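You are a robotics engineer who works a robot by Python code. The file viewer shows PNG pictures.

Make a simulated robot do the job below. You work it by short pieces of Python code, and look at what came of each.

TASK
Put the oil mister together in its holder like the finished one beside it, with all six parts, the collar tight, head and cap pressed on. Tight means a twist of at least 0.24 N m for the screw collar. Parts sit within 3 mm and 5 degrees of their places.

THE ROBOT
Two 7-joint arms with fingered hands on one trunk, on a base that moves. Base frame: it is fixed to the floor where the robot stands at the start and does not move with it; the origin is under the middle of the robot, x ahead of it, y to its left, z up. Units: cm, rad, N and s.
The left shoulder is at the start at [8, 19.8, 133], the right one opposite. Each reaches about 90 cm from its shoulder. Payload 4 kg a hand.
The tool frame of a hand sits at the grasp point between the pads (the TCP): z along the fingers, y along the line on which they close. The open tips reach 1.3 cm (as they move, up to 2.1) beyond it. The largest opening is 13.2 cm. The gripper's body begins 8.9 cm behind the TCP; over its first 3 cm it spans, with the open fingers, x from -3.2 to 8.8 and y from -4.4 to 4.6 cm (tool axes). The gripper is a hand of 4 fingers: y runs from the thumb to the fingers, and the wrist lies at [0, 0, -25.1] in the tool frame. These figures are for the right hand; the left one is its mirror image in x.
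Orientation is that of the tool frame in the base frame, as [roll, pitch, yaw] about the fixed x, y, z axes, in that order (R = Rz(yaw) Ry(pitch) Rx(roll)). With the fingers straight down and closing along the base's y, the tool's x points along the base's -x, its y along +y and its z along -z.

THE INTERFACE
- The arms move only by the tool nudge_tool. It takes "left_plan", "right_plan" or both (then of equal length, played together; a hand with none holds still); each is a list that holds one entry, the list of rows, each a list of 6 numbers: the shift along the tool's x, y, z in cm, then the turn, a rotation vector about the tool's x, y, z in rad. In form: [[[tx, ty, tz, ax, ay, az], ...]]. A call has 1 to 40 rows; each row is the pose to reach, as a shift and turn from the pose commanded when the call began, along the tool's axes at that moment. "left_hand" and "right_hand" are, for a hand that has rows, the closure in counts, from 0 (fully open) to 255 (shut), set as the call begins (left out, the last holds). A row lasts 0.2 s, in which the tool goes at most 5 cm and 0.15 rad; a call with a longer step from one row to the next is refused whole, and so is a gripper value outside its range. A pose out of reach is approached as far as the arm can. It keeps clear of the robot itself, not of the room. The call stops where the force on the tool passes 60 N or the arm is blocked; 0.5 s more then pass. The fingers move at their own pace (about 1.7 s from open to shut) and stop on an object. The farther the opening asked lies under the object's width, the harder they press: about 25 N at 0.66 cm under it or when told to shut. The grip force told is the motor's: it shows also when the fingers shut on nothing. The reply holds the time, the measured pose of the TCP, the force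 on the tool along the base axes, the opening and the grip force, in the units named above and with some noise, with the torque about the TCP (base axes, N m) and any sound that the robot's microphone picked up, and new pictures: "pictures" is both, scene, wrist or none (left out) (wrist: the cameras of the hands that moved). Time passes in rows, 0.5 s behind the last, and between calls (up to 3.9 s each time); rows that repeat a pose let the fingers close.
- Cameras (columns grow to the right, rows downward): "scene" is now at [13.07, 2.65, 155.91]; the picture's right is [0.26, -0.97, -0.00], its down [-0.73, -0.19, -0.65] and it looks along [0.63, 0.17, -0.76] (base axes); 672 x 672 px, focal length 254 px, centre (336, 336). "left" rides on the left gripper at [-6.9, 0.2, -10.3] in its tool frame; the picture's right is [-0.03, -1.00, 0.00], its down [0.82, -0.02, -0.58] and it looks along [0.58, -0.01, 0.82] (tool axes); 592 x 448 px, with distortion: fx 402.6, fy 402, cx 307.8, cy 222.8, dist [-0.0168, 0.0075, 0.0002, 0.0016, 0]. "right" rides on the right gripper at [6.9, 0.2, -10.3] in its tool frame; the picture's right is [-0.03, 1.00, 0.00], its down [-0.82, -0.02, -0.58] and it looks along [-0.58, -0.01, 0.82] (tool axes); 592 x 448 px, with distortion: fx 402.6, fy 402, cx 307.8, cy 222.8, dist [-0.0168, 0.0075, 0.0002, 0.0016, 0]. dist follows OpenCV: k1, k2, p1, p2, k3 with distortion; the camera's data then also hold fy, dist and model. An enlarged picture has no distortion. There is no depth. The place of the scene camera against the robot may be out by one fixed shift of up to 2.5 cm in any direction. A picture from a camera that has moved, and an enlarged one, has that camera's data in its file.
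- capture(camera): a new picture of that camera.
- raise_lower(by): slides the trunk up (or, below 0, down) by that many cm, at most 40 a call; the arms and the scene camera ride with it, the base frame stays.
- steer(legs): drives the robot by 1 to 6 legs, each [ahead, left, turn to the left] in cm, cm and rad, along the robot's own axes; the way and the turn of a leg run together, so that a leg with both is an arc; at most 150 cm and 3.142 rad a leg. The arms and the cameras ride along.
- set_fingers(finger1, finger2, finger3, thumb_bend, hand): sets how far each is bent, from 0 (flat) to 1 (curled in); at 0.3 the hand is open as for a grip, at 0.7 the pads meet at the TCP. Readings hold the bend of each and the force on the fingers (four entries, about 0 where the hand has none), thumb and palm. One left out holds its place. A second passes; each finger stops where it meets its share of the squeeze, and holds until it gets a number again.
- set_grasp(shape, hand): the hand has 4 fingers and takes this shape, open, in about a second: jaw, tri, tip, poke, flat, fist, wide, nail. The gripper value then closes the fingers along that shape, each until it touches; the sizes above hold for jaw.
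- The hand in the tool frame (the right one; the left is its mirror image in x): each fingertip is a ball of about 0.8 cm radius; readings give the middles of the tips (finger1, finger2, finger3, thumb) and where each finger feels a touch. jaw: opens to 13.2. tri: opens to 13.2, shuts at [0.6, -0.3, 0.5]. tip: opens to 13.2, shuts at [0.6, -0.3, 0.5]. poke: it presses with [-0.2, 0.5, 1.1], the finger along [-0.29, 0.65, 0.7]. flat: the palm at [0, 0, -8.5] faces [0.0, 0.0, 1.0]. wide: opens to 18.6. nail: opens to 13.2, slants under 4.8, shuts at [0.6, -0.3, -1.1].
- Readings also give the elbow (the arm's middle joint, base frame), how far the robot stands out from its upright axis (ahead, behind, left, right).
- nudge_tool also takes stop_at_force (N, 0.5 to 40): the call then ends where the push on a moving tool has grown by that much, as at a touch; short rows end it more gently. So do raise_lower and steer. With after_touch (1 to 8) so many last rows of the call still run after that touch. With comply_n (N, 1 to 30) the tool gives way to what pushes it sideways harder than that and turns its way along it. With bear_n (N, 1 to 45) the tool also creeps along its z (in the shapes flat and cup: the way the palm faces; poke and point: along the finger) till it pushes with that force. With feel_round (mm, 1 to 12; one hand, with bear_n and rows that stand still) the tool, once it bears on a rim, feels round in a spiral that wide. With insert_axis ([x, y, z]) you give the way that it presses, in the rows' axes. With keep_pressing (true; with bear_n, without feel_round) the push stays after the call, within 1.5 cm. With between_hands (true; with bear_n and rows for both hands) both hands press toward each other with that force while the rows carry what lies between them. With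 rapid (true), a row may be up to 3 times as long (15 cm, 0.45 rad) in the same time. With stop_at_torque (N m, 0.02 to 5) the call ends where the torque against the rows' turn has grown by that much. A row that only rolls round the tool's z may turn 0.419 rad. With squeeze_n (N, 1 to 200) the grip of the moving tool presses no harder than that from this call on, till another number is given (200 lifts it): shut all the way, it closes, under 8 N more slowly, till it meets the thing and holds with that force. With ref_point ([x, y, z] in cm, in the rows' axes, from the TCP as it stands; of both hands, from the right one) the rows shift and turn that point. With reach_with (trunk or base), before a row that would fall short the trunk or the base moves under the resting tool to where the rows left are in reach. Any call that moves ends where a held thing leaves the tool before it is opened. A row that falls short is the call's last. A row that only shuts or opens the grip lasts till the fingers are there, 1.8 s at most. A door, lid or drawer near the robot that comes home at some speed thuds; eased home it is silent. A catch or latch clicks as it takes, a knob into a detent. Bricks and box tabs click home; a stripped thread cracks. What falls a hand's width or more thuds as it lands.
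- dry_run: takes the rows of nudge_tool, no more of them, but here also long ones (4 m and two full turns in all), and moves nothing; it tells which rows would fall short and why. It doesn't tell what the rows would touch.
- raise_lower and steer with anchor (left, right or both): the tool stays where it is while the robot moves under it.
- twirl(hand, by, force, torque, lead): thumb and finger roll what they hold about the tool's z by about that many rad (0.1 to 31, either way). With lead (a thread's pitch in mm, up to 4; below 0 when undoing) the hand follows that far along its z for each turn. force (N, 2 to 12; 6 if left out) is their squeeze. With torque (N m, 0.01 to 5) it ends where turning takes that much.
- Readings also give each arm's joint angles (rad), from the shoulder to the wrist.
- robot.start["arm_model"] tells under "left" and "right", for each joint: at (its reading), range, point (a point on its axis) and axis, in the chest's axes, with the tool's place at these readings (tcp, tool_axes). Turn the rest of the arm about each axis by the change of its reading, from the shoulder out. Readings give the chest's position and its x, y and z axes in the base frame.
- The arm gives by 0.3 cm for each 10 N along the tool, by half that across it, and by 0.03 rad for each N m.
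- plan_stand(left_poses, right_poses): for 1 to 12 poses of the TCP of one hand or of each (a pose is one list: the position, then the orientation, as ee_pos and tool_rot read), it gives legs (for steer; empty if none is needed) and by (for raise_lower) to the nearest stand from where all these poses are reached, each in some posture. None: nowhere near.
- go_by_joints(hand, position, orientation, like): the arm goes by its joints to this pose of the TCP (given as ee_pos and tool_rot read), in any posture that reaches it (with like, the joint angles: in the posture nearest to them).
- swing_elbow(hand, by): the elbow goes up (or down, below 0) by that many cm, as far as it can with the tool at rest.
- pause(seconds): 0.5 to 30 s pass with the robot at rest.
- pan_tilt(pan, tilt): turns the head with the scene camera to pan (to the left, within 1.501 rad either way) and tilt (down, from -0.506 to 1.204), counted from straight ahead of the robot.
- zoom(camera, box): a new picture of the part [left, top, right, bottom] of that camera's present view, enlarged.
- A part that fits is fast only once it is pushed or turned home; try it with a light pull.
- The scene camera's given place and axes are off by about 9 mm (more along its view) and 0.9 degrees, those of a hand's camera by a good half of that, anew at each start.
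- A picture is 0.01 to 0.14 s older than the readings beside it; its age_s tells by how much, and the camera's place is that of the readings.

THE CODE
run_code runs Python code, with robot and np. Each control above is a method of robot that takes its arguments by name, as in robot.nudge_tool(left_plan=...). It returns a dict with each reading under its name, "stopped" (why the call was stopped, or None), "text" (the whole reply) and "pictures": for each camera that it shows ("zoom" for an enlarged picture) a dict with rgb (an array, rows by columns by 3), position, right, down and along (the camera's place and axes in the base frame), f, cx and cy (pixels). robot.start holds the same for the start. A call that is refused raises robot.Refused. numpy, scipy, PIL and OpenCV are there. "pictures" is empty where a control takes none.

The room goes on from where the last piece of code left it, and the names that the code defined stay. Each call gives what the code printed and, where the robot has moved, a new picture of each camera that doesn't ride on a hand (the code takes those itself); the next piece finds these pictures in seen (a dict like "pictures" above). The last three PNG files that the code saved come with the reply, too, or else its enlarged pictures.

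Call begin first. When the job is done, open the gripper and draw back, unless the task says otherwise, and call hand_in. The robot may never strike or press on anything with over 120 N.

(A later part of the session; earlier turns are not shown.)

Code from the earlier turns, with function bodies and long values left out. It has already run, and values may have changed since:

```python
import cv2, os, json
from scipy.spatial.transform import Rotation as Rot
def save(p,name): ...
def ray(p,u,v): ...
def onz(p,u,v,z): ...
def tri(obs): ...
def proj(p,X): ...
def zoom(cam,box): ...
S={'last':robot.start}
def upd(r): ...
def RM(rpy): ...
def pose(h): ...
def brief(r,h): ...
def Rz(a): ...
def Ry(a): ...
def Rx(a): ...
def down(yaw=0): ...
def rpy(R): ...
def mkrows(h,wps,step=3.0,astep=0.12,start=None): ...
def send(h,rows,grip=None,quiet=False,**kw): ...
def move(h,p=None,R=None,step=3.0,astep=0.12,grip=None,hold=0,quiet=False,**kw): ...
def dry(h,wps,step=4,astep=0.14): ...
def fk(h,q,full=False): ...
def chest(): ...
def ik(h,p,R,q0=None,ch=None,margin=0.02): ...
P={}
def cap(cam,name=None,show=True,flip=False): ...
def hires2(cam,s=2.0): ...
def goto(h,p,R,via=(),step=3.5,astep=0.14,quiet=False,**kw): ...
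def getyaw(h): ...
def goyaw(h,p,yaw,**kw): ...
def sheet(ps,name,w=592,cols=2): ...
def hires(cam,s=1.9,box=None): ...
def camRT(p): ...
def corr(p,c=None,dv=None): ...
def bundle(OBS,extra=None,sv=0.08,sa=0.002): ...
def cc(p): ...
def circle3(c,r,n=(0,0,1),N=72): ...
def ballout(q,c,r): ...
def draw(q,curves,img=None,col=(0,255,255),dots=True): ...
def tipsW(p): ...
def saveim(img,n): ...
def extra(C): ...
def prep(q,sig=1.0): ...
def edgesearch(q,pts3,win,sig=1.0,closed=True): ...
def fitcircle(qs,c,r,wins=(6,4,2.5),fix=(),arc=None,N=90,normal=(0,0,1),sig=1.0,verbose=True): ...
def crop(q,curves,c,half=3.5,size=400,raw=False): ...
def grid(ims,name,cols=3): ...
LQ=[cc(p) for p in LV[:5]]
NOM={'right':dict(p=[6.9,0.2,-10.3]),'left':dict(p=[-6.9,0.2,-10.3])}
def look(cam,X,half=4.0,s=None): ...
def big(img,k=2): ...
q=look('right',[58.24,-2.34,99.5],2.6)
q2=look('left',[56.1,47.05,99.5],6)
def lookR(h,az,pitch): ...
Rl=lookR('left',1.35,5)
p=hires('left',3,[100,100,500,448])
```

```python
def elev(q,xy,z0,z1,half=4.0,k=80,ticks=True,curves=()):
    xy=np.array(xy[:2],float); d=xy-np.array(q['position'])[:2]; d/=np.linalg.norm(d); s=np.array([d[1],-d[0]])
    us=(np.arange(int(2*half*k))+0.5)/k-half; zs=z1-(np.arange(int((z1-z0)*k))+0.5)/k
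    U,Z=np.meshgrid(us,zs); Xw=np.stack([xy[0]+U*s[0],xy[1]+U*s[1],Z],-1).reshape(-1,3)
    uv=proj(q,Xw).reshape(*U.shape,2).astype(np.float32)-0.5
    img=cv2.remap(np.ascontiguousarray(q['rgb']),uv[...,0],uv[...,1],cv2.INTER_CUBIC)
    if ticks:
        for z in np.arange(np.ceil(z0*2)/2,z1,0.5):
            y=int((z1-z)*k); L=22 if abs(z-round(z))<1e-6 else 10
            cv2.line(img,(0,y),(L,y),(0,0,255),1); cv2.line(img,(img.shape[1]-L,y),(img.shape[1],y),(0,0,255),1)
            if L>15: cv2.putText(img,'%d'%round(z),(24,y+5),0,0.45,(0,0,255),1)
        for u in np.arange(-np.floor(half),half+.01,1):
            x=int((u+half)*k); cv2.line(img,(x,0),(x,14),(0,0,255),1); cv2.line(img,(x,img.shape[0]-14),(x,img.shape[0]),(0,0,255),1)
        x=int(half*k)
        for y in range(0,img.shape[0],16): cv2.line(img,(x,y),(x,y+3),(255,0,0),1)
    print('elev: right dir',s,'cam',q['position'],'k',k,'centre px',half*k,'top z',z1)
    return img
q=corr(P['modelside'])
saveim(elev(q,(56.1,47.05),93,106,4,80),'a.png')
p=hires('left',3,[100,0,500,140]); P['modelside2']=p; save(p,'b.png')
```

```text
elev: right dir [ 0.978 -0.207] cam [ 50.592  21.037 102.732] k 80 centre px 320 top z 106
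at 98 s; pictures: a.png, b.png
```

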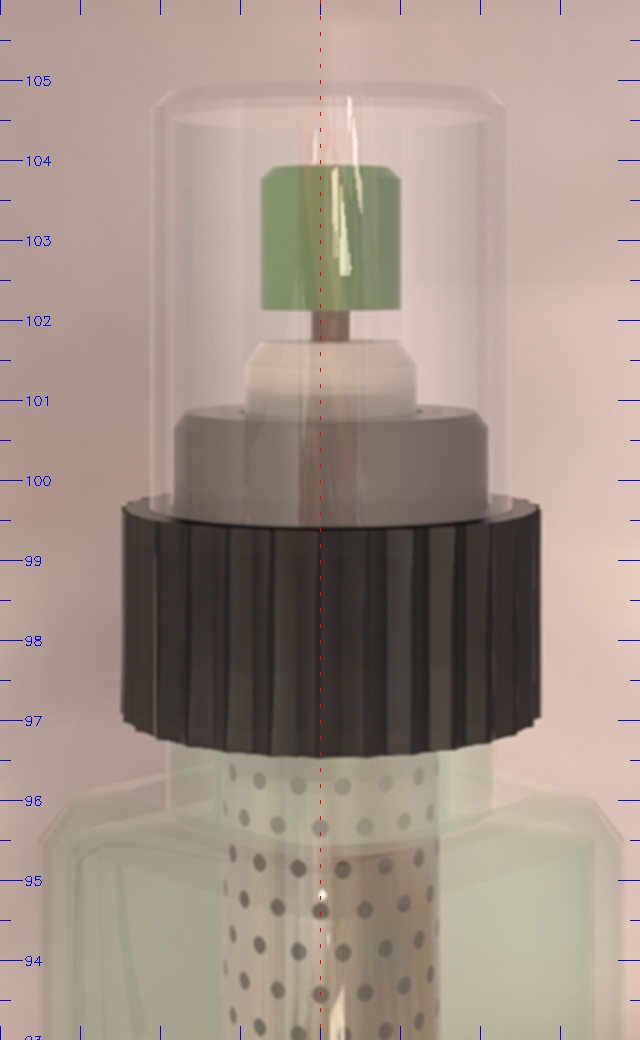

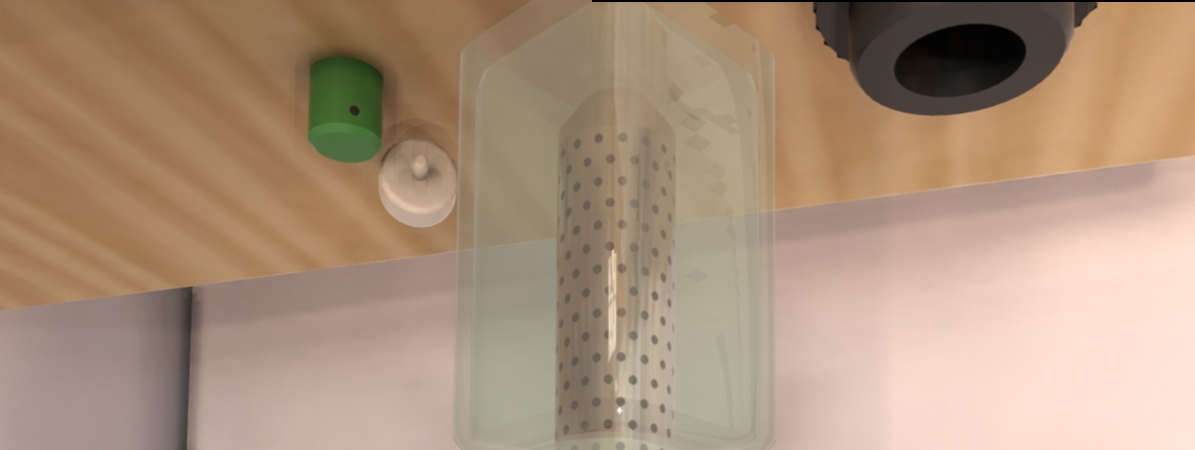

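```python
r=goto('left',(56,26,113),down(4.2),via=[((54,30,108),lookR('left',1.35,30))])
r=goyaw('left',(60,18,112),2.5)
az=np.arctan2(-9-8,81-68); print(az)
Rl=lookR('left',-0.7,10)
print(ik('left',(69,3,100),Rl))
print(dry('left',[((65,10,108),lookR('left',-0.7,30)),((69,3,100),Rl)]))
```

```text
left t 99.8 pos [56.02, 25.85, 112.78] rot [-3.134, -0.002, 1.059] F [0.3, -0.6, -0.7] T [-0.03, 0.05, 0.03] w 13.13 gf 0.1 stopped None
left t 103.1 pos [60.04, 18.03, 112.14] rot [3.135, -0.003, -0.643] F [-0.3, 0.0, -1.1] T [0.0, 0.04, -0.02] w 13.13 gf 0.1 stopped None
-0.9179496956941223
(array([-0.226,  0.535, -0.211,  1.644,  2.842,  1.574,  0.697]), np.float64(6.029272794506258))
left hand would fall short: row 2 (row 2: joint 5 at its end (1 is at the shoulder); short by 6.6 cm and 0.209 rad; another posture of the arm reaches the last pose; with reach_with the robot looks for a place from which the rows are in reach)
left fingertips at the last pose, as now bent (base frame): [[63.5, -2.0, 98.4], [65.4, -3.7, 100.9], [74.9, 7.7, 101.0], [73.0, 9.3, 98.4]]
at 103 s; pictures: scene
```

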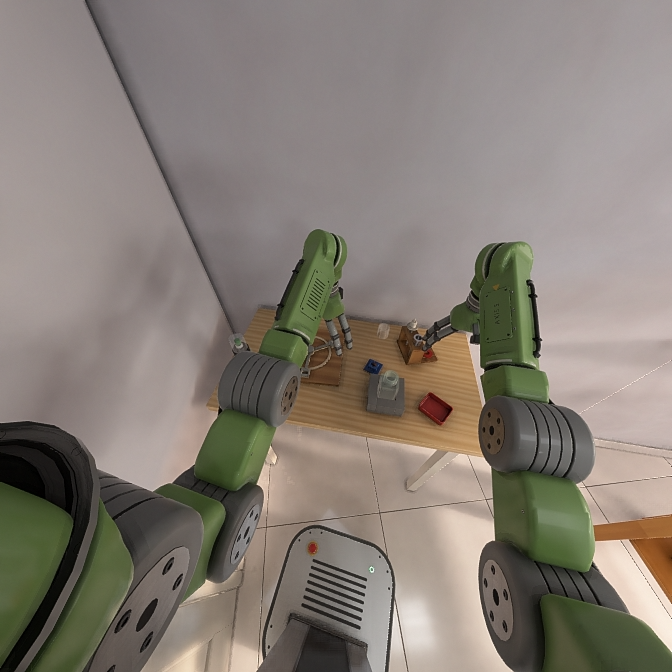

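```python
def obspose(h,X,az,pitch,dist):
    R=lookR(h,az,pitch); d=np.array([np.cos(az)*np.cos(np.radians(pitch)),np.sin(az)*np.cos(np.radians(pitch)),-np.sin(np.radians(pitch))])
    cam=np.array(X,float)-d*dist; return cam-R@np.array(NOM[h]['p']),R
for name,X_,dist in [('bottle',(58.2,-2.3,103),24),('rack',(81,-8.5,94),30)]:
  for az in [-1.5,-1.2,-0.9,-0.6,-0.3]:
    for pitch in [5,20]:
        p,R=obspose('left',X_,az,pitch,dist); out=[]
        for q0 in ([0,0,0.8,0.8,2,2,0],[0,0,0.8,0.8,-2,-2,0],[0,0,0.8,0.8,-2,-2,2],[0,0,0.8,0.8,2,2,-2]):
            q,e=ik('left',p,R,q0=np.array(q0,float))
            if e<0.1: out.append(q.round(2))
        print(name,az,pitch,p.round(1),out[:3])
```

```text
bottle -1.5 5 [ 57.6   9.3 103.8] []
bottle -1.5 20 [ 57.6   8.7 106.7] [array([ 0.07,  0.22,  0.66,  1.1 ,  2.84,  2.46, -0.7 ]), array([ 0.07,  0.22,  0.66,  1.1 ,  2.84,  2.46, -0.7 ])]
bottle -1.2 5 [ 54.2   8.6 103.8] [array([ 0.17, -0.48,  1.64,  0.4 , -2.79,  1.69, -0.4 ]), array([ 0.17, -0.48,  1.61,  0.44, -2.8 ,  1.7 , -0.39])]
bottle -1.2 20 [ 54.4   8.  106.7] [array([ 0.04,  0.08,  0.48,  1.59,  2.84,  2.39, -0.3 ]), array([ 0.04, -0.24,  1.13,  1.09,  1.33, -2.14, -1.9 ]), array([ 0.04,  0.08,  0.48,  1.59,  2.84,  2.39, -0.3 ])]
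bottle -0.9 5 [ 51.2   6.9 103.8] [array([ 0.07, -0.45,  0.75,  1.64,  1.2 , -1.67, -1.96]), array([ 0.07, -0.93,  1.64,  0.91, -2.77,  1.37,  0.07])]
bottle -0.9 20 [ 51.5   6.4 106.7] [array([-0.06, -0.21,  0.68,  1.72,  2.84,  2.15,  0.16]), array([-0.06, -0.46,  1.11,  1.41,  1.09, -1.98, -1.64]), array([-0.06, -0.21,  0.68,  1.72,  2.84,  2.15,  0.16])]
bottle -0.6 5 [ 48.8   4.4 103.8] [array([-0.18, -0.63,  0.72,  1.85,  0.73, -1.33, -1.63])]
bottle -0.6 20 [ 49.2   4.1 106.7] [array([-0.26, -0.46,  0.87,  1.75,  2.72,  1.92,  0.67]), array([-0.26, -0.61,  1.1 ,  1.59,  0.76, -1.81, -1.3 ]), array([-0.26, -0.36,  0.72,  1.85,  2.69,  1.98,  0.64])]
bottle -0.3 5 [ 47.2   1.3 103.8] [array([-0.56, -0.61,  0.64,  1.92,  2.56,  1.3 ,  1.48]), array([-0.56, -0.8 ,  0.94,  1.73,  0.1 , -1.2 , -0.95]), array([-0.56, -0.53,  0.51,  2.  ,  2.55,  1.34,  1.46])]
bottle -0.3 20 [ 47.8   1.1 106.7] [array([-0.51, -0.44,  0.81,  1.81,  2.4 ,  1.92,  1.12]), array([-0.51, -0.68,  1.18,  1.55,  0.42, -1.75, -0.84]), array([-0.51, -0.31,  0.6 ,  1.95,  2.36,  2.  ,  1.07])]
rack -1.5 5 [80.   9.  95.3] []
rack -1.5 20 [80.   8.1 99.8] []
rack -1.2 5 [74.8  7.9 95.3] []
rack -1.2 20 [75.2  7.1 99.8] []
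rack -0.9 5 [70.2  5.4 95.3] [array([ 0.01,  0.29,  0.93,  0.05, -2.51,  1.03, -0.08]), array([ 0.01,  0.26,  0.82,  0.27, -2.58,  1.09, -0.02])]
rack -0.9 20 [70.8  4.7 99.8] [array([-0.07,  0.44,  0.5 ,  0.75,  0.9 , -1.52, -1.99])]
rack -0.6 5 [66.6  1.6 95.3] [array([-0.17,  0.05,  0.48,  1.11,  0.7 , -1.01, -1.88]), array([-0.17, -0.16,  1.29,  0.2 , -2.72,  0.69,  0.59])]
rack -0.6 20 [67.4  1.1 99.8] [array([-0.22,  0.15,  0.72,  0.91,  0.64, -1.43, -1.56])]
rack -0.3 5 [64.3 -3.1 95.3] [array([-0.43, -0.04,  0.55,  1.14,  2.76,  0.91,  1.51]), array([-0.43, -0.13,  0.77,  0.96,  0.07, -0.85, -1.15]), array([-0.43, -0.  ,  0.46,  1.21,  2.75,  0.94,  1.5 ])]
rack -0.3 20 [65.2 -3.4 99.8] [array([-0.41,  0.13,  0.64,  1.05,  2.66,  1.44,  1.28]), array([-0.41,  0.06,  0.85,  0.86,  0.31, -1.36, -1.06]), array([-0.41,  0.18,  0.54,  1.13,  2.65,  1.47,  1.26])]
at 103 s; pictures: none, as the robot has not moved
```

```python
q0=np.array(S['last']['left_joint angles']); print(q0)
for yaw in [0,1.5,2.5,3.1,4.5,5.5]:
    q,e=ik('left',(60,18,112),down(yaw),q0=np.array([0,0.3,1.2,0.5,1.2,-2.7,0.])); print(yaw,q,round(e,2))
c,Cc=chest()
pt,Rt=obspose('left',(58.2,-2.3,103),-1.1,20,32)
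qt,e=ik('left',pt,Rt,q0=np.array([0,-0.3,1.1,1.1,1.2,-2.,-1.8])); print(pt,qt,e)
for a in np.linspace(0,1,9):
    q=q0+(qt-q0)*a; Pp,R,pts=fk('left',q,True); print(round(a,2),q,(c+Cc@Pp).round(1),R[:,2].round(2))
```

```text
[-0.03   0.311  1.375  0.185  2.251  2.382  0.061]
0 [-0.035  0.327  1.437  0.055  0.834 -2.289  2.439] 0.0
1.5 [-0.035  0.355  0.974  0.729  1.278 -2.842 -1.9  ] 0.0
2.5 [-0.035  0.355  0.974  0.729  1.278 -2.842 -0.9  ] 0.0
3.1 [-0.035  0.338  1.036  0.66   1.201 -2.758 -0.377] 0.0
4.5 [-0.035  0.303  1.265  0.362  0.981 -2.495  0.803] 0.0
5.5 [-0.035  0.31   1.377  0.175  0.886 -2.365  1.708] 0.0
[ 49.982  14.287 109.465] [ 0.207 -0.487  1.336  1.203  1.444 -2.292 -1.818] 3.2493266203819854e-05
0.0 [-0.03   0.311  1.375  0.185  2.251  2.382  0.061] [ 60.   18.1 112.3] [ 0.   -0.01 -1.  ]
0.12 [-0.     0.211  1.37   0.312  2.15   1.798 -0.174] [ 67.9  30.2 115. ] [ 0.37  0.42 -0.83]
0.25 [ 0.029  0.111  1.365  0.44   2.049  1.214 -0.409] [ 74.2  36.6 124.1] [ 0.68  0.61 -0.41]
0.38 [ 0.059  0.012  1.361  0.567  1.948  0.629 -0.644] [ 77.2  35.  134.8] [0.87 0.49 0.06]
0.5 [ 0.088 -0.088  1.356  0.694  1.848  0.045 -0.879] [ 76.6  26.8 141.6] [0.92 0.12 0.37]
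0.62 [ 0.118 -0.188  1.351  0.821  1.747 -0.539 -1.113] [ 72.8  16.1 140.8] [ 0.86 -0.35  0.38]
0.75 [ 0.147 -0.288  1.346  0.949  1.646 -1.123 -1.348] [ 66.6   8.2 132.6] [ 0.71 -0.7   0.07]
0.88 [ 0.177 -0.387  1.341  1.076  1.545 -1.708 -1.583] [ 58.8   7.2 120.3] [ 0.5  -0.77 -0.39]
1.0 [ 0.207 -0.487  1.336  1.203  1.444 -2.292 -1.818] [ 50.   14.3 109.5] [ 0.26 -0.51 -0.82]
at 103 s; pictures: none, as the robot has not moved
```

```python
def gojq(h,q):
    c,Cc=chest(); Pp,R=fk(h,q)
    r=upd(robot.go_by_joints(hand=h,position=[float(x) for x in c+Cc@Pp],orientation=[float(x) for x in rpy(Cc@R)],like=[float(x) for x in q]))
    brief(r,h); print('   q',r[h+'_joint angles']); return r
for a in [0.3,0.7,1.0]:
    r=gojq('left',q0+(qt-q0)*a)
    if r['stopped']: break
```

```text
left t 105.3 pos [75.89, 37.0, 128.1] rot [-2.019, 1.027, -1.297] F [0.1, 0.6, 0.1] T [-0.02, 0.01, -0.02] w 13.13 gf 0.1 stopped None
   q [0.044, 0.063, 1.37, 0.475, 2.009, 0.965, -0.489]
left t 108.0 pos [69.16, 10.8, 136.78] rot [1.334, -0.29, 0.996] F [0.1, 0.2, -0.3] T [-0.01, 0.0, -0.02] w 13.13 gf 0.1 stopped None
   q [0.134, -0.232, 1.309, 0.946, 1.662, -0.888, -1.22]
left t 110.1 pos [49.98, 14.32, 109.12] rot [3.139, -0.617, -1.095] F [-0.5, -0.3, 1.1] T [-0.01, -0.01, -0.01] w 13.13 gf 0.1 stopped None
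   q [0.208, -0.494, 1.34, 1.196, 1.431, -2.272, -1.836]
at 110 s; pictures: scene
```

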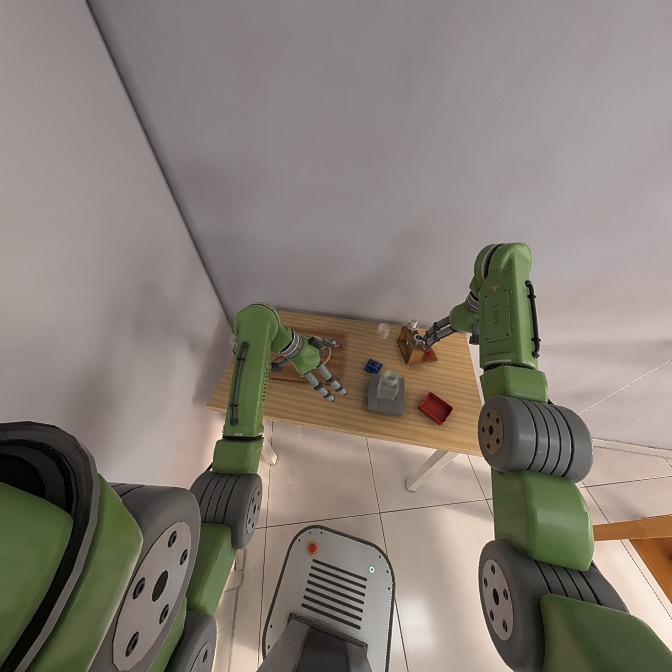

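```python
BOT=np.array([58.245,-2.34,100.15])
p1,R1=obspose('left',(58.2,-2.3,101),-1.0,4,25); print(p1)
r=goto('left',p1,R1)
upd(robot.pause(seconds=0.5))
q=look('left',(58.2,-2.3,99),4); P['botside']=q
saveim(elev(q,BOT,95.5,102.5,4,100),'a.png')
p2,R2=obspose('left',(81,-8.5,97),-0.85,5,36); print(p2)
print(dry('left',[(p1+[3,6,0],None),(p2,R2)]))
```

```text
[ 51.565   8.404 101.624]
left t 112.0 pos [51.55, 8.31, 101.82] rot [-3.141, -0.883, -1.002] F [-0.4, 0.5, 0.4] T [-0.02, 0.03, -0.03] w 13.13 gf 0.1 stopped None
elev: right dir [-0.833 -0.554] cam [ 44.502  18.336 103.512] k 100 centre px 400 top z 102.5
[65.616  9.315 98.803]
every row is in reach
left fingertips at the last pose, as now bent (base frame): [[59.5, 5.0, 97.0], [61.0, 3.3, 99.8], [72.2, 13.0, 99.8], [70.7, 14.8, 97.1]]
at 112 s; pictures: scene, a.png
```

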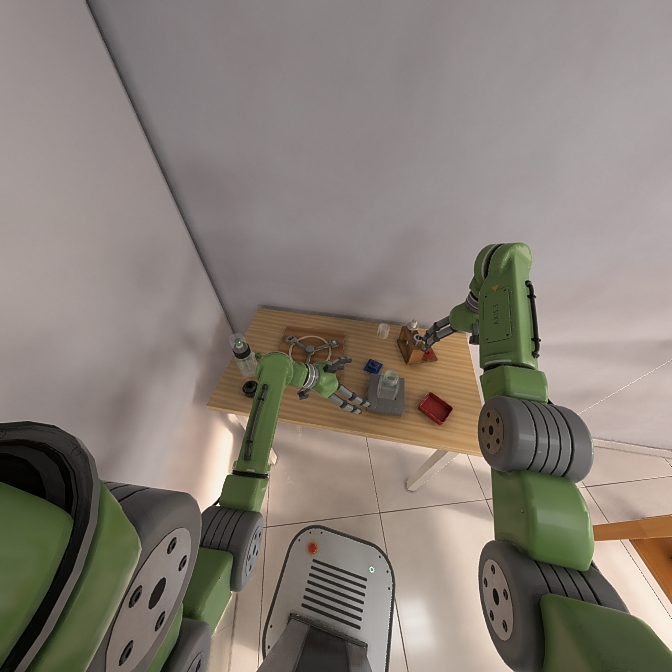

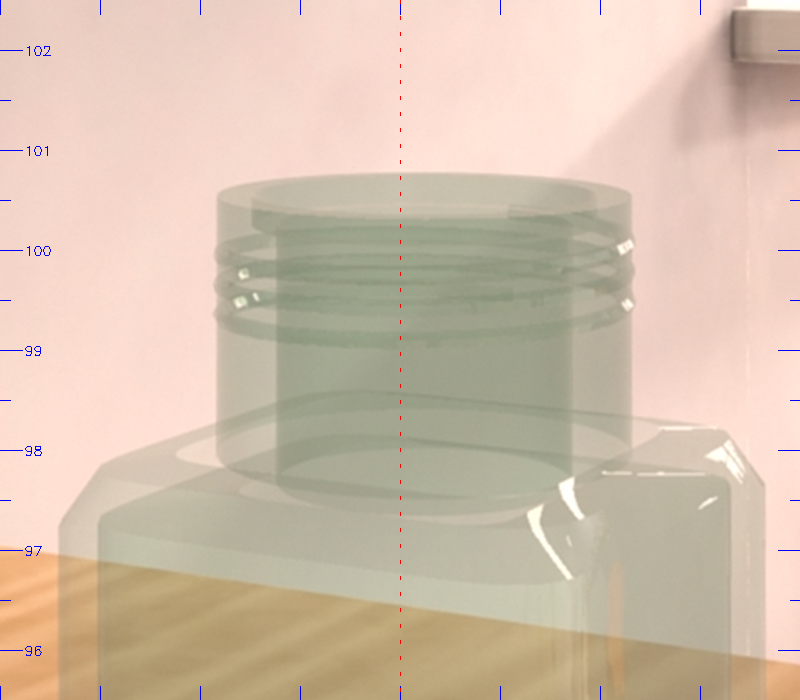

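```python
p2=p2+[0,1.0,0]
r=goto('left',p2,R2,via=[(p1+[3,6,0],None)])
upd(robot.pause(seconds=0.5))
p=hires('left',4,[130,30,430,300]); P['rackside']=p; q=corr(p)
saveim(np.hstack([elev(q,(78.18,-9.85),85,103,3.5,56),elev(q,(83.72,-7.47),85,103,3.5,56)]),'a.png')
saveim(np.ascontiguousarray(p['rgb'][::-1,::-1]),'b.png')
```

```text
left t 114.2 pos [65.6, 10.58, 98.77] rot [3.132, -0.876, -0.85] F [0.1, 0.6, -0.2] T [0.01, 0.02, -0.03] w 13.13 gf 0.1 stopped None
elev: right dir [-0.814 -0.58 ] cam [ 57.387  19.32  100.572] k 56 centre px 196.0 top z 103
elev: right dir [-0.713 -0.701] cam [ 57.387  19.32  100.572] k 56 centre px 196.0 top z 103
at 115 s; pictures: scene, a.png, b.png
```

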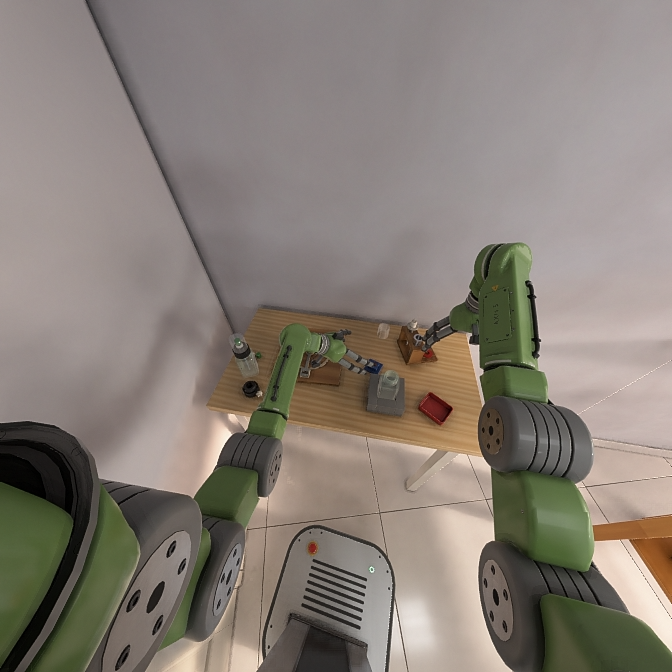

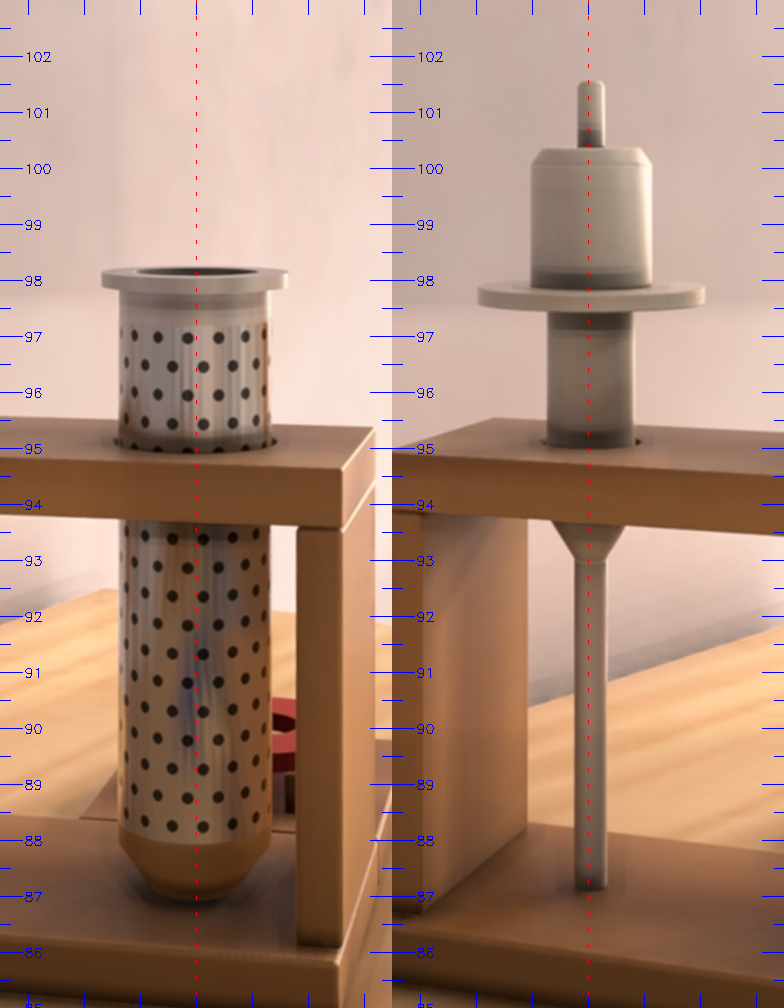

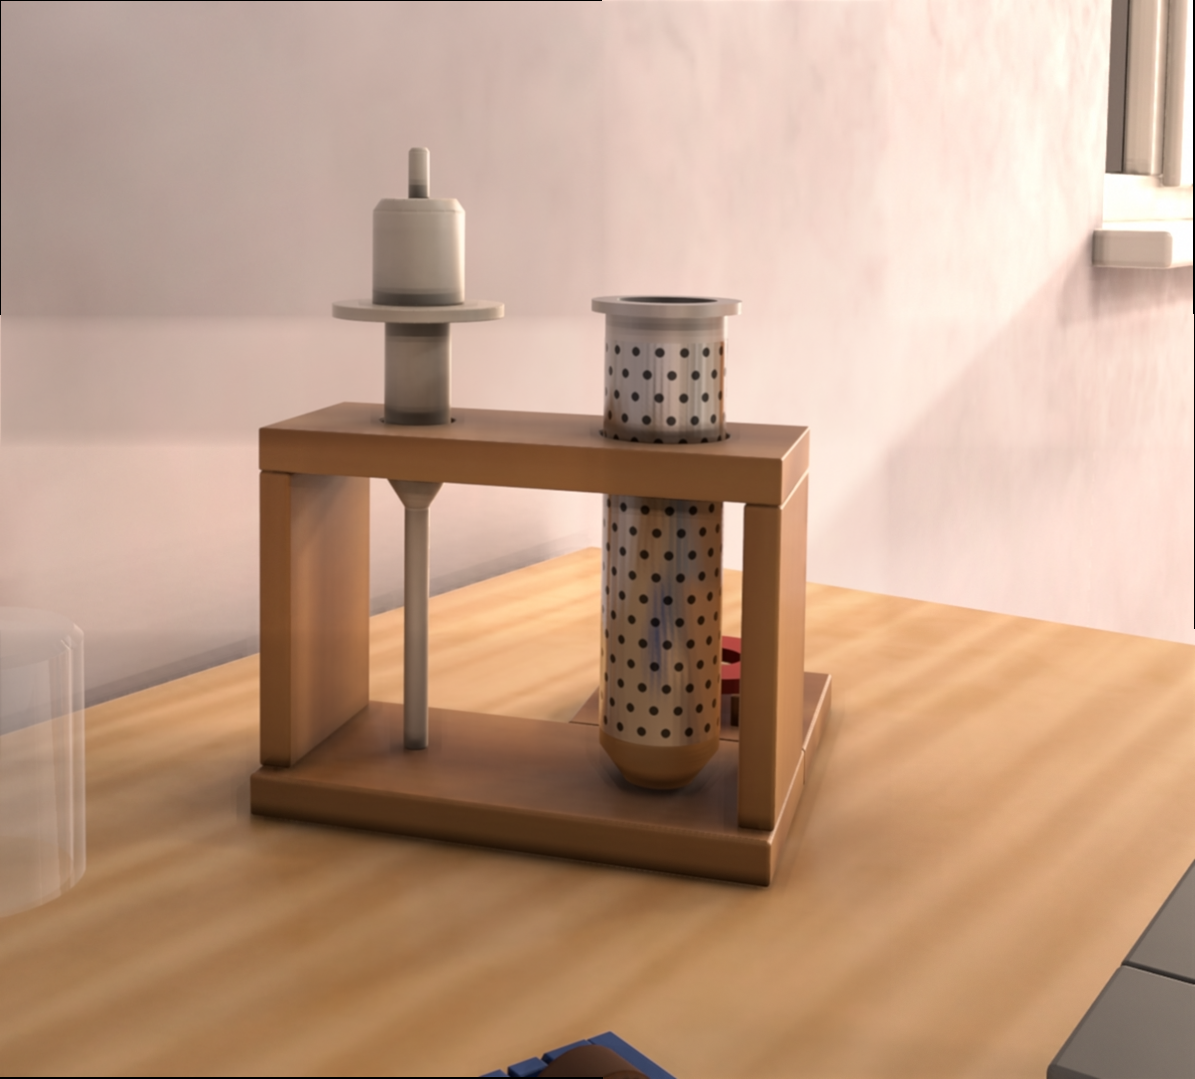

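```python
sc=robot.capture(camera='scene')['pictures']['scene']
pl=LQ[4]; 
# base front corners seen in the scene picture
for z in (20,30,40):
    print(z,[onz(sc,u,v,z).round(0)[:2].tolist() for u,v in [(312,525),(345,530),(380,545),(394,575),(290,540),(262,640),(392,660)]])
z=zoom('scene',[230,400,470,640]); save(z,'a.png')
print(onz(sc,410,490,0),onz(sc,272,463,0), onz(sc,447,452,80))
print(robot.plan_stand(right_poses=[[78.2,-9.85,98.4,3.1416,0,-2.73],[83.7,-7.5,110,3.1416,0,-2.73],[80.4,-15.4,88.5,3.1416,0,-2.73]])['text'])
```

```text
20 [[20.0, 16.0], [22.0, 1.0], [21.0, -15.0], [13.0, -22.0], [13.0, 24.0], [-17.0, 23.0], [-9.0, -24.0]]
30 [[20.0, 15.0], [22.0, 1.0], [21.0, -14.0], [13.0, -21.0], [13.0, 22.0], [-15.0, 22.0], [-8.0, -22.0]]
40 [[19.0, 14.0], [21.0, 1.0], [20.0, -13.0], [13.0, -19.0], [13.0, 21.0], [-13.0, 20.0], [-6.0, -20.0]]
[ 50.469 -30.497   0.   ] [43.495 50.422  0.   ] [ 46.142 -25.009  80.   ]
legs: [[30.0, 0.0, 0.0]]
by: 0.0
at 115 s; pictures: scene, a.png
```

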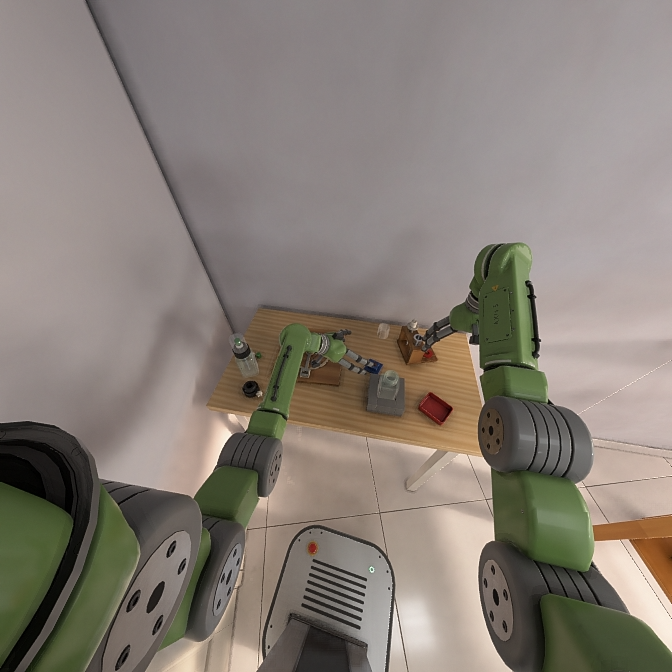

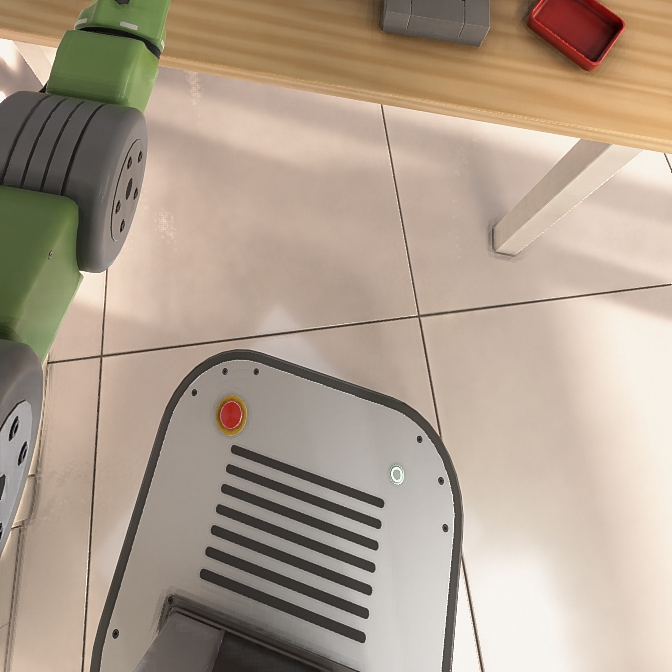

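```python
pl_,Rl_=pose('left')
r=goto('left',(48,16,107),lookR('left',-0.95,15),via=[((62,14,104),None)])
r=goto('right',(56,-15,112),down(0.41))
r=upd(robot.steer(legs=[[21,0,0]])); print(r['text'])
```

```text
left t 117.3 pos [47.76, 15.78, 107.04] rot [-3.132, -0.693, -0.953] F [0.8, 0.4, -0.2] T [0.04, 0.03, 0.01] w 13.13 gf 0.1 stopped None
right t 119.0 pos [55.92, -15.03, 112.35] rot [-3.136, 0.001, -2.736] F [0.1, -0.2, 0.5] T [-0.01, 0.0, 0.0] w 13.15 gf 0.0 stopped None
time: 121.4
left_ee_pos: [69.01, 15.93, 106.96]
left_tool_rot: [-3.136, -0.693, -0.952]
left_force: [0.2, -0.1, 0.2]
left_wrist_torque: [0.0, 0.0, 0.01]
left_width: 13.13
left_grip_force: 0.2
left_shape: jaw
left_bend: [0.3, 0.3, 0.3, 0.28]
left_finger forces: [0.1, 0.0, 0.1, 0.1, 0.0, 0.1]
left_fingertips: [[-1.78, 7.39, 0.5], [1.83, 7.38, 0.54], [1.83, -7.41, 0.49], [-1.86, -7.45, 0.48]]
left_joint angles: [0.295, -0.642, 1.227, 1.419, 1.374, -2.103, -1.906]
left_elbow: [31.33, 20.26, 116.77]
right_ee_pos: [77.55, -15.11, 112.03]
right_tool_rot: [-3.138, -0.001, -2.736]
right_force: [0.1, -0.3, 0.4]
right_wrist_torque: [-0.02, -0.02, 0.0]
right_width: 13.15
right_grip_force: 0.1
right_shape: jaw
right_bend: [0.3, 0.3, 0.3, 0.3]
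right_finger forces: [0.1, 0.0, 0.0, 0.1, 0.1, 0.1]
right_fingertips: [[1.78, 7.36, 0.47], [-1.86, 7.41, 0.54], [-1.72, -7.38, 0.47], [1.8, -7.31, 0.47]]
right_joint angles: [-0.099, 0.096, 1.543, 0.284, 2.168, 2.48, 0.293]
right_elbow: [47.39, -18.02, 130.55]
trunk travel left (down, up): [-83.3, 0.7]
robot x, y, heading: [21.53, 0.37, -0.002]
stands out: [62.4, 27.5, 35.0, 27.5]
chest position: [21.62, 0.02, 142.32]
chest axes: [[1.0, 0.0, -0.0039], [0.0, 1.0, -0.0003], [0.0039, 0.0003, 1.0]]
head pan, tilt: [0.26, 0.86]
at 121 s; pictures: scene
```

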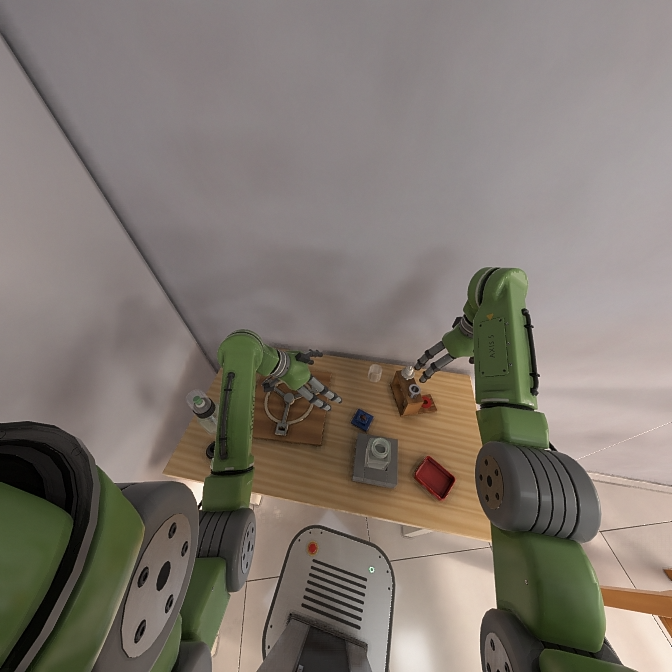

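```python
def g4w(w): return int(round(255*(1-w/13.2)))
FIL=np.array([78.18,-9.85,97.93])
r=goto('right',FIL+[0,0,6.5],down(0.41),via=[(FIL+[0,0,12],None)])
r=send('right',[[0]*6]*3,grip=g4w(4.6))
po,Ro=obspose('left',(80.5,-8.8,99),-1.05,4,28); print(po)
r=goto('left',po,Ro)
upd(robot.pause(seconds=0.5))
qr=look('right',FIL,4); ql=look('left',FIL+[0,0,2],5.5)
f1=fitcircle([qr],FIL,1.13,fix=('r',),wins=(20,10,5,3))
f2=fitcircle([qr],f1[:3],1.68,fix=('r',),wins=(10,5,3),arc=(60,180))
saveim(big(draw(qr,[circle3(f1[:3],f1[3]),circle3(f2[:3],f2[3])])),'a.png')
saveim(elev(ql,FIL,95,106,5,80),'b.png')
```

```text
right t 122.7 pos [77.81, -9.97, 104.58] rot [-3.138, -0.001, -2.736] F [0.1, 0.2, 0.0] T [0.03, 0.0, -0.01] w 13.15 gf 0.0 stopped None
right t 125.4 pos [77.79, -9.94, 104.61] rot [-3.136, 0.001, -2.736] F [0.7, 0.1, -0.2] T [0.02, 0.03, 0.0] w 4.58 gf 0.1 stopped None
[72.919  4.818 99.833]
left t 126.8 pos [72.91, 4.69, 99.84] rot [3.132, -0.885, -1.042] F [-0.6, -0.2, 0.4] T [-0.01, 0.0, 0.04] w 13.13 gf 0.1 stopped None
circle [78.186 -9.766 98.132  1.13 ] med 0.01
circle [78.184 -9.768 98.134  1.68 ] med 0.02
elev: right dir [-0.906 -0.424] cam [ 66.416  15.254 101.403] k 80 centre px 400 top z 106
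at 127 s; pictures: scene, a.png, b.png
```

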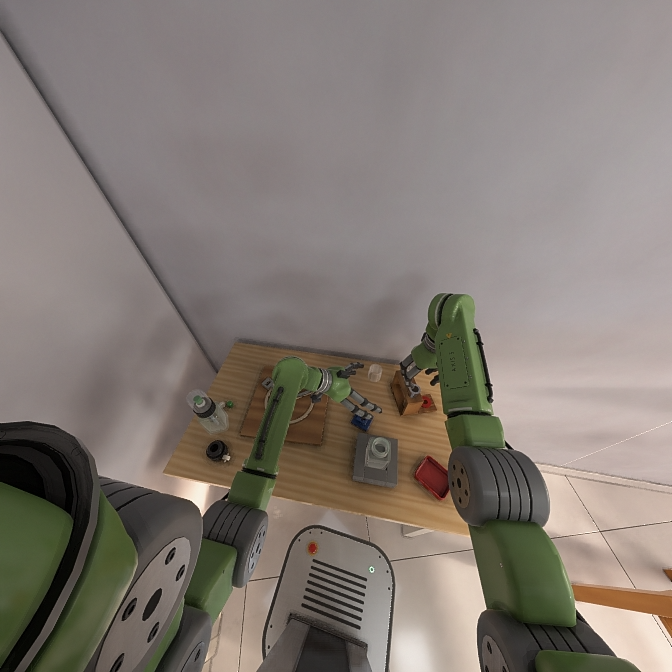

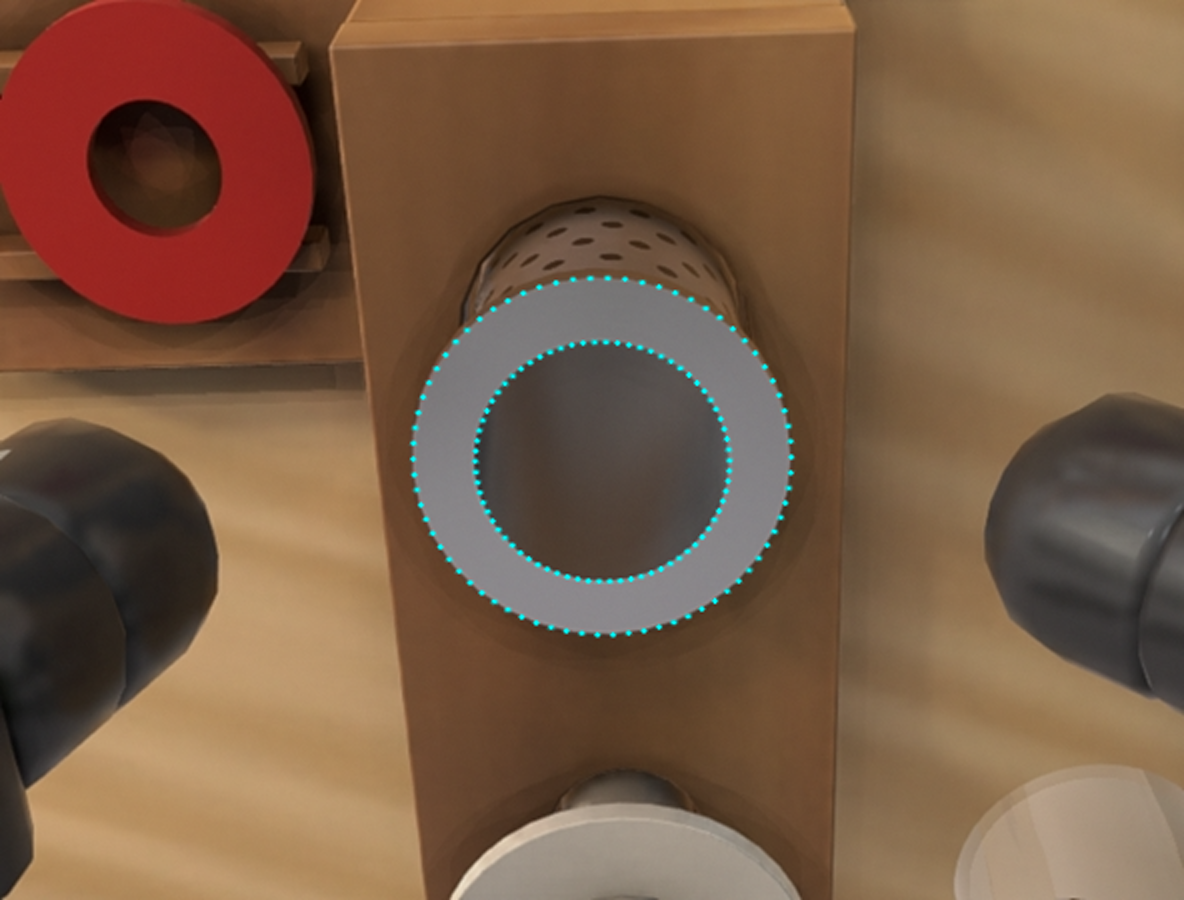

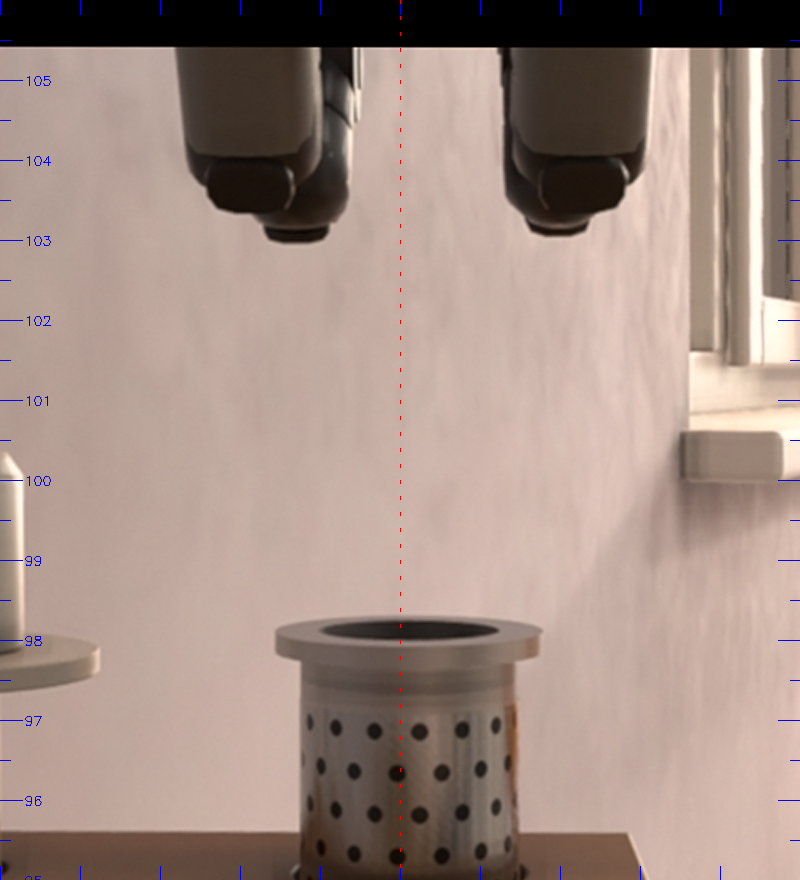

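```python
def settle(h,p,R=None,tol=0.04,n=3,step=1.0,quiet=True,**kw):
    for i in range(n):
        pc,Rc=pose(h); Rt=Rc if R is None else R
        if i>0 and np.linalg.norm(pc-p)<tol and np.linalg.norm(Rot.from_matrix(Rc.T@Rt).as_rotvec())<0.003: break
        r=move(h,p,Rt,step=step,hold=1,quiet=True,**kw)
        if r['stopped']: print('STOPPED',r['stopped']); break
    brief(S['last'],h); return S['last']
def intool(q,X): return q['R'].T@(np.array(X[:3])-q['tcp'])
FIL=np.array([78.185,-9.77,98.12])
settle('right',FIL+[0,0,2.0],down(0.41),stop_at_force=4)
settle('right',FIL+[0,0,0.35],down(0.41),stop_at_force=4)
qr=look('right',FIL,3.5); ql=look('left',FIL+[0,0,1],4)
f2=fitcircle([qr],FIL,1.68,fix=('r',),wins=(20,10,5,3),arc=(60,180)); print(intool(qr,f2))
saveim(big(draw(qr,[circle3(f2[:3],f2[3])]+[ballout(qr,c,0.8) for c in tipsW(qr)])),'a.png')
saveim(elev(ql,FIL,95,102,5,100),'b.png')
```

```text
right t 130.8 pos [78.19, -9.75, 100.11] rot [3.136, -0.004, -2.737] F [-0.1, 0.0, 0.3] T [0.0, 0.0, -0.01] w 4.58 gf 0.1 stopped None
right t 133.3 pos [78.2, -9.66, 98.46] rot [-3.137, 0.0, -2.725] F [-0.1, -0.6, 0.5] T [0.01, 0.0, -0.02] w 4.58 gf 0.0 stopped None
circle [78.102 -9.857 98.087  1.68 ] med 0.03
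[ 0.169 -0.139  0.373]
elev: right dir [-0.904 -0.426] cam [ 66.386  15.254 101.423] k 100 centre px 500 top z 102
at 133 s; pictures: scene, a.png, b.png
```

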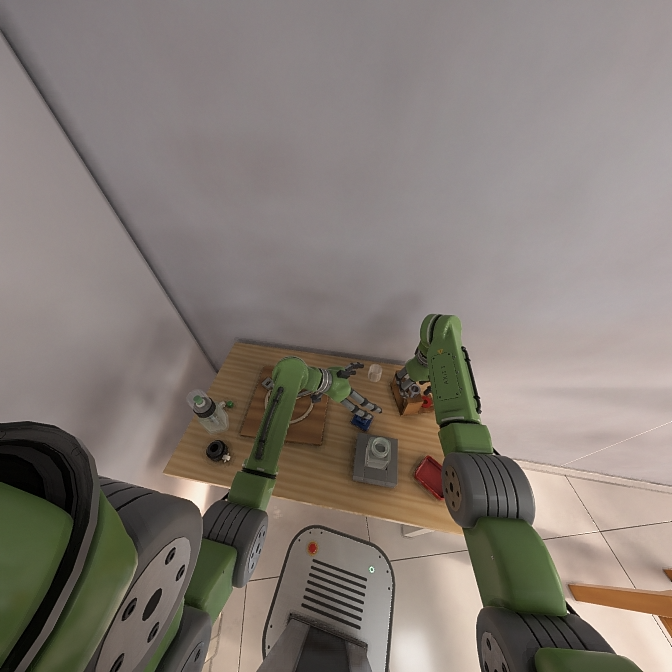

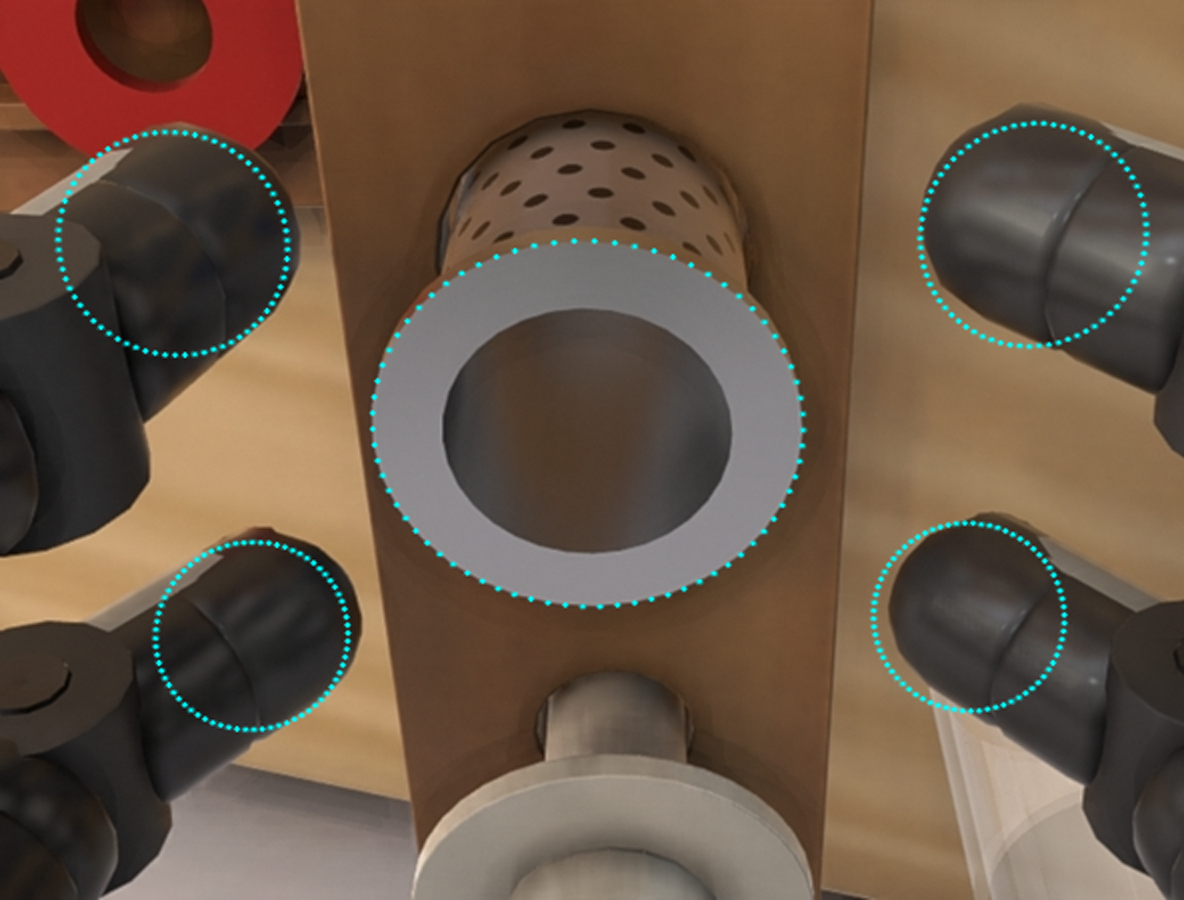

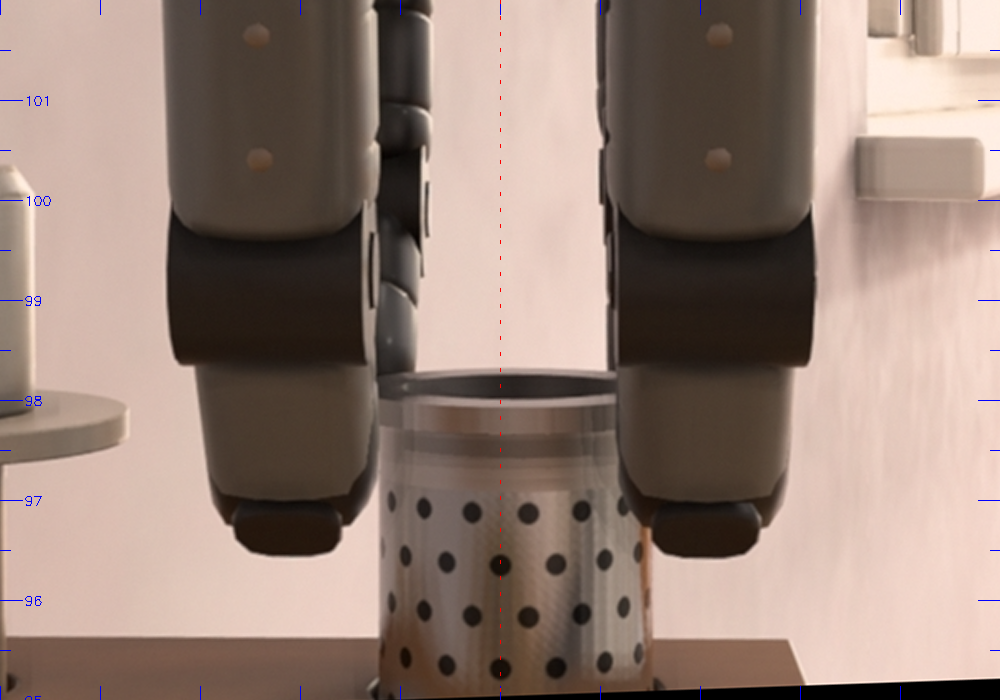

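```python
def rel(h,d=(0,0,0),a=(0,0,0),n=1,hold=1,**kw):
    rows=[[float(x) for x in np.r_[np.array(d)*(i+1)/n,np.array(a)*(i+1)/n]] for i in range(n)]
    return send(h,rows+[rows[-1]]*hold,**kw)
def relw(h,d=(0,0,0),a=(0,0,0),n=1,hold=1,**kw):
    p,R=pose(h); return rel(h,R.T@np.array(d,float),R.T@np.array(a,float),n,hold,**kw)
def fing(h):
    r=S['last']; print('   tips',r[h+'_fingertips'],'ff',r[h+'_finger forces'])
rel('right',(0.14,-0.19,0))
qr=look('right',FIL,3.5)
f2=fitcircle([qr],FIL,1.68,fix=('r',),wins=(20,10,5,3),arc=(60,180)); print(intool(qr,f2))
```

```text
right t 134.1 pos [78.22, -9.93, 98.4] rot [-3.135, 0.0, -2.725] F [0.0, 0.0, 0.2] T [0.01, 0.0, 0.0] w 4.58 gf 0.1 stopped None
circle [78.195 -9.876 98.109  1.68 ] med 0.02
[0.002 0.061 0.291]
at 134 s; pictures: scene, 260_zoom.png
```

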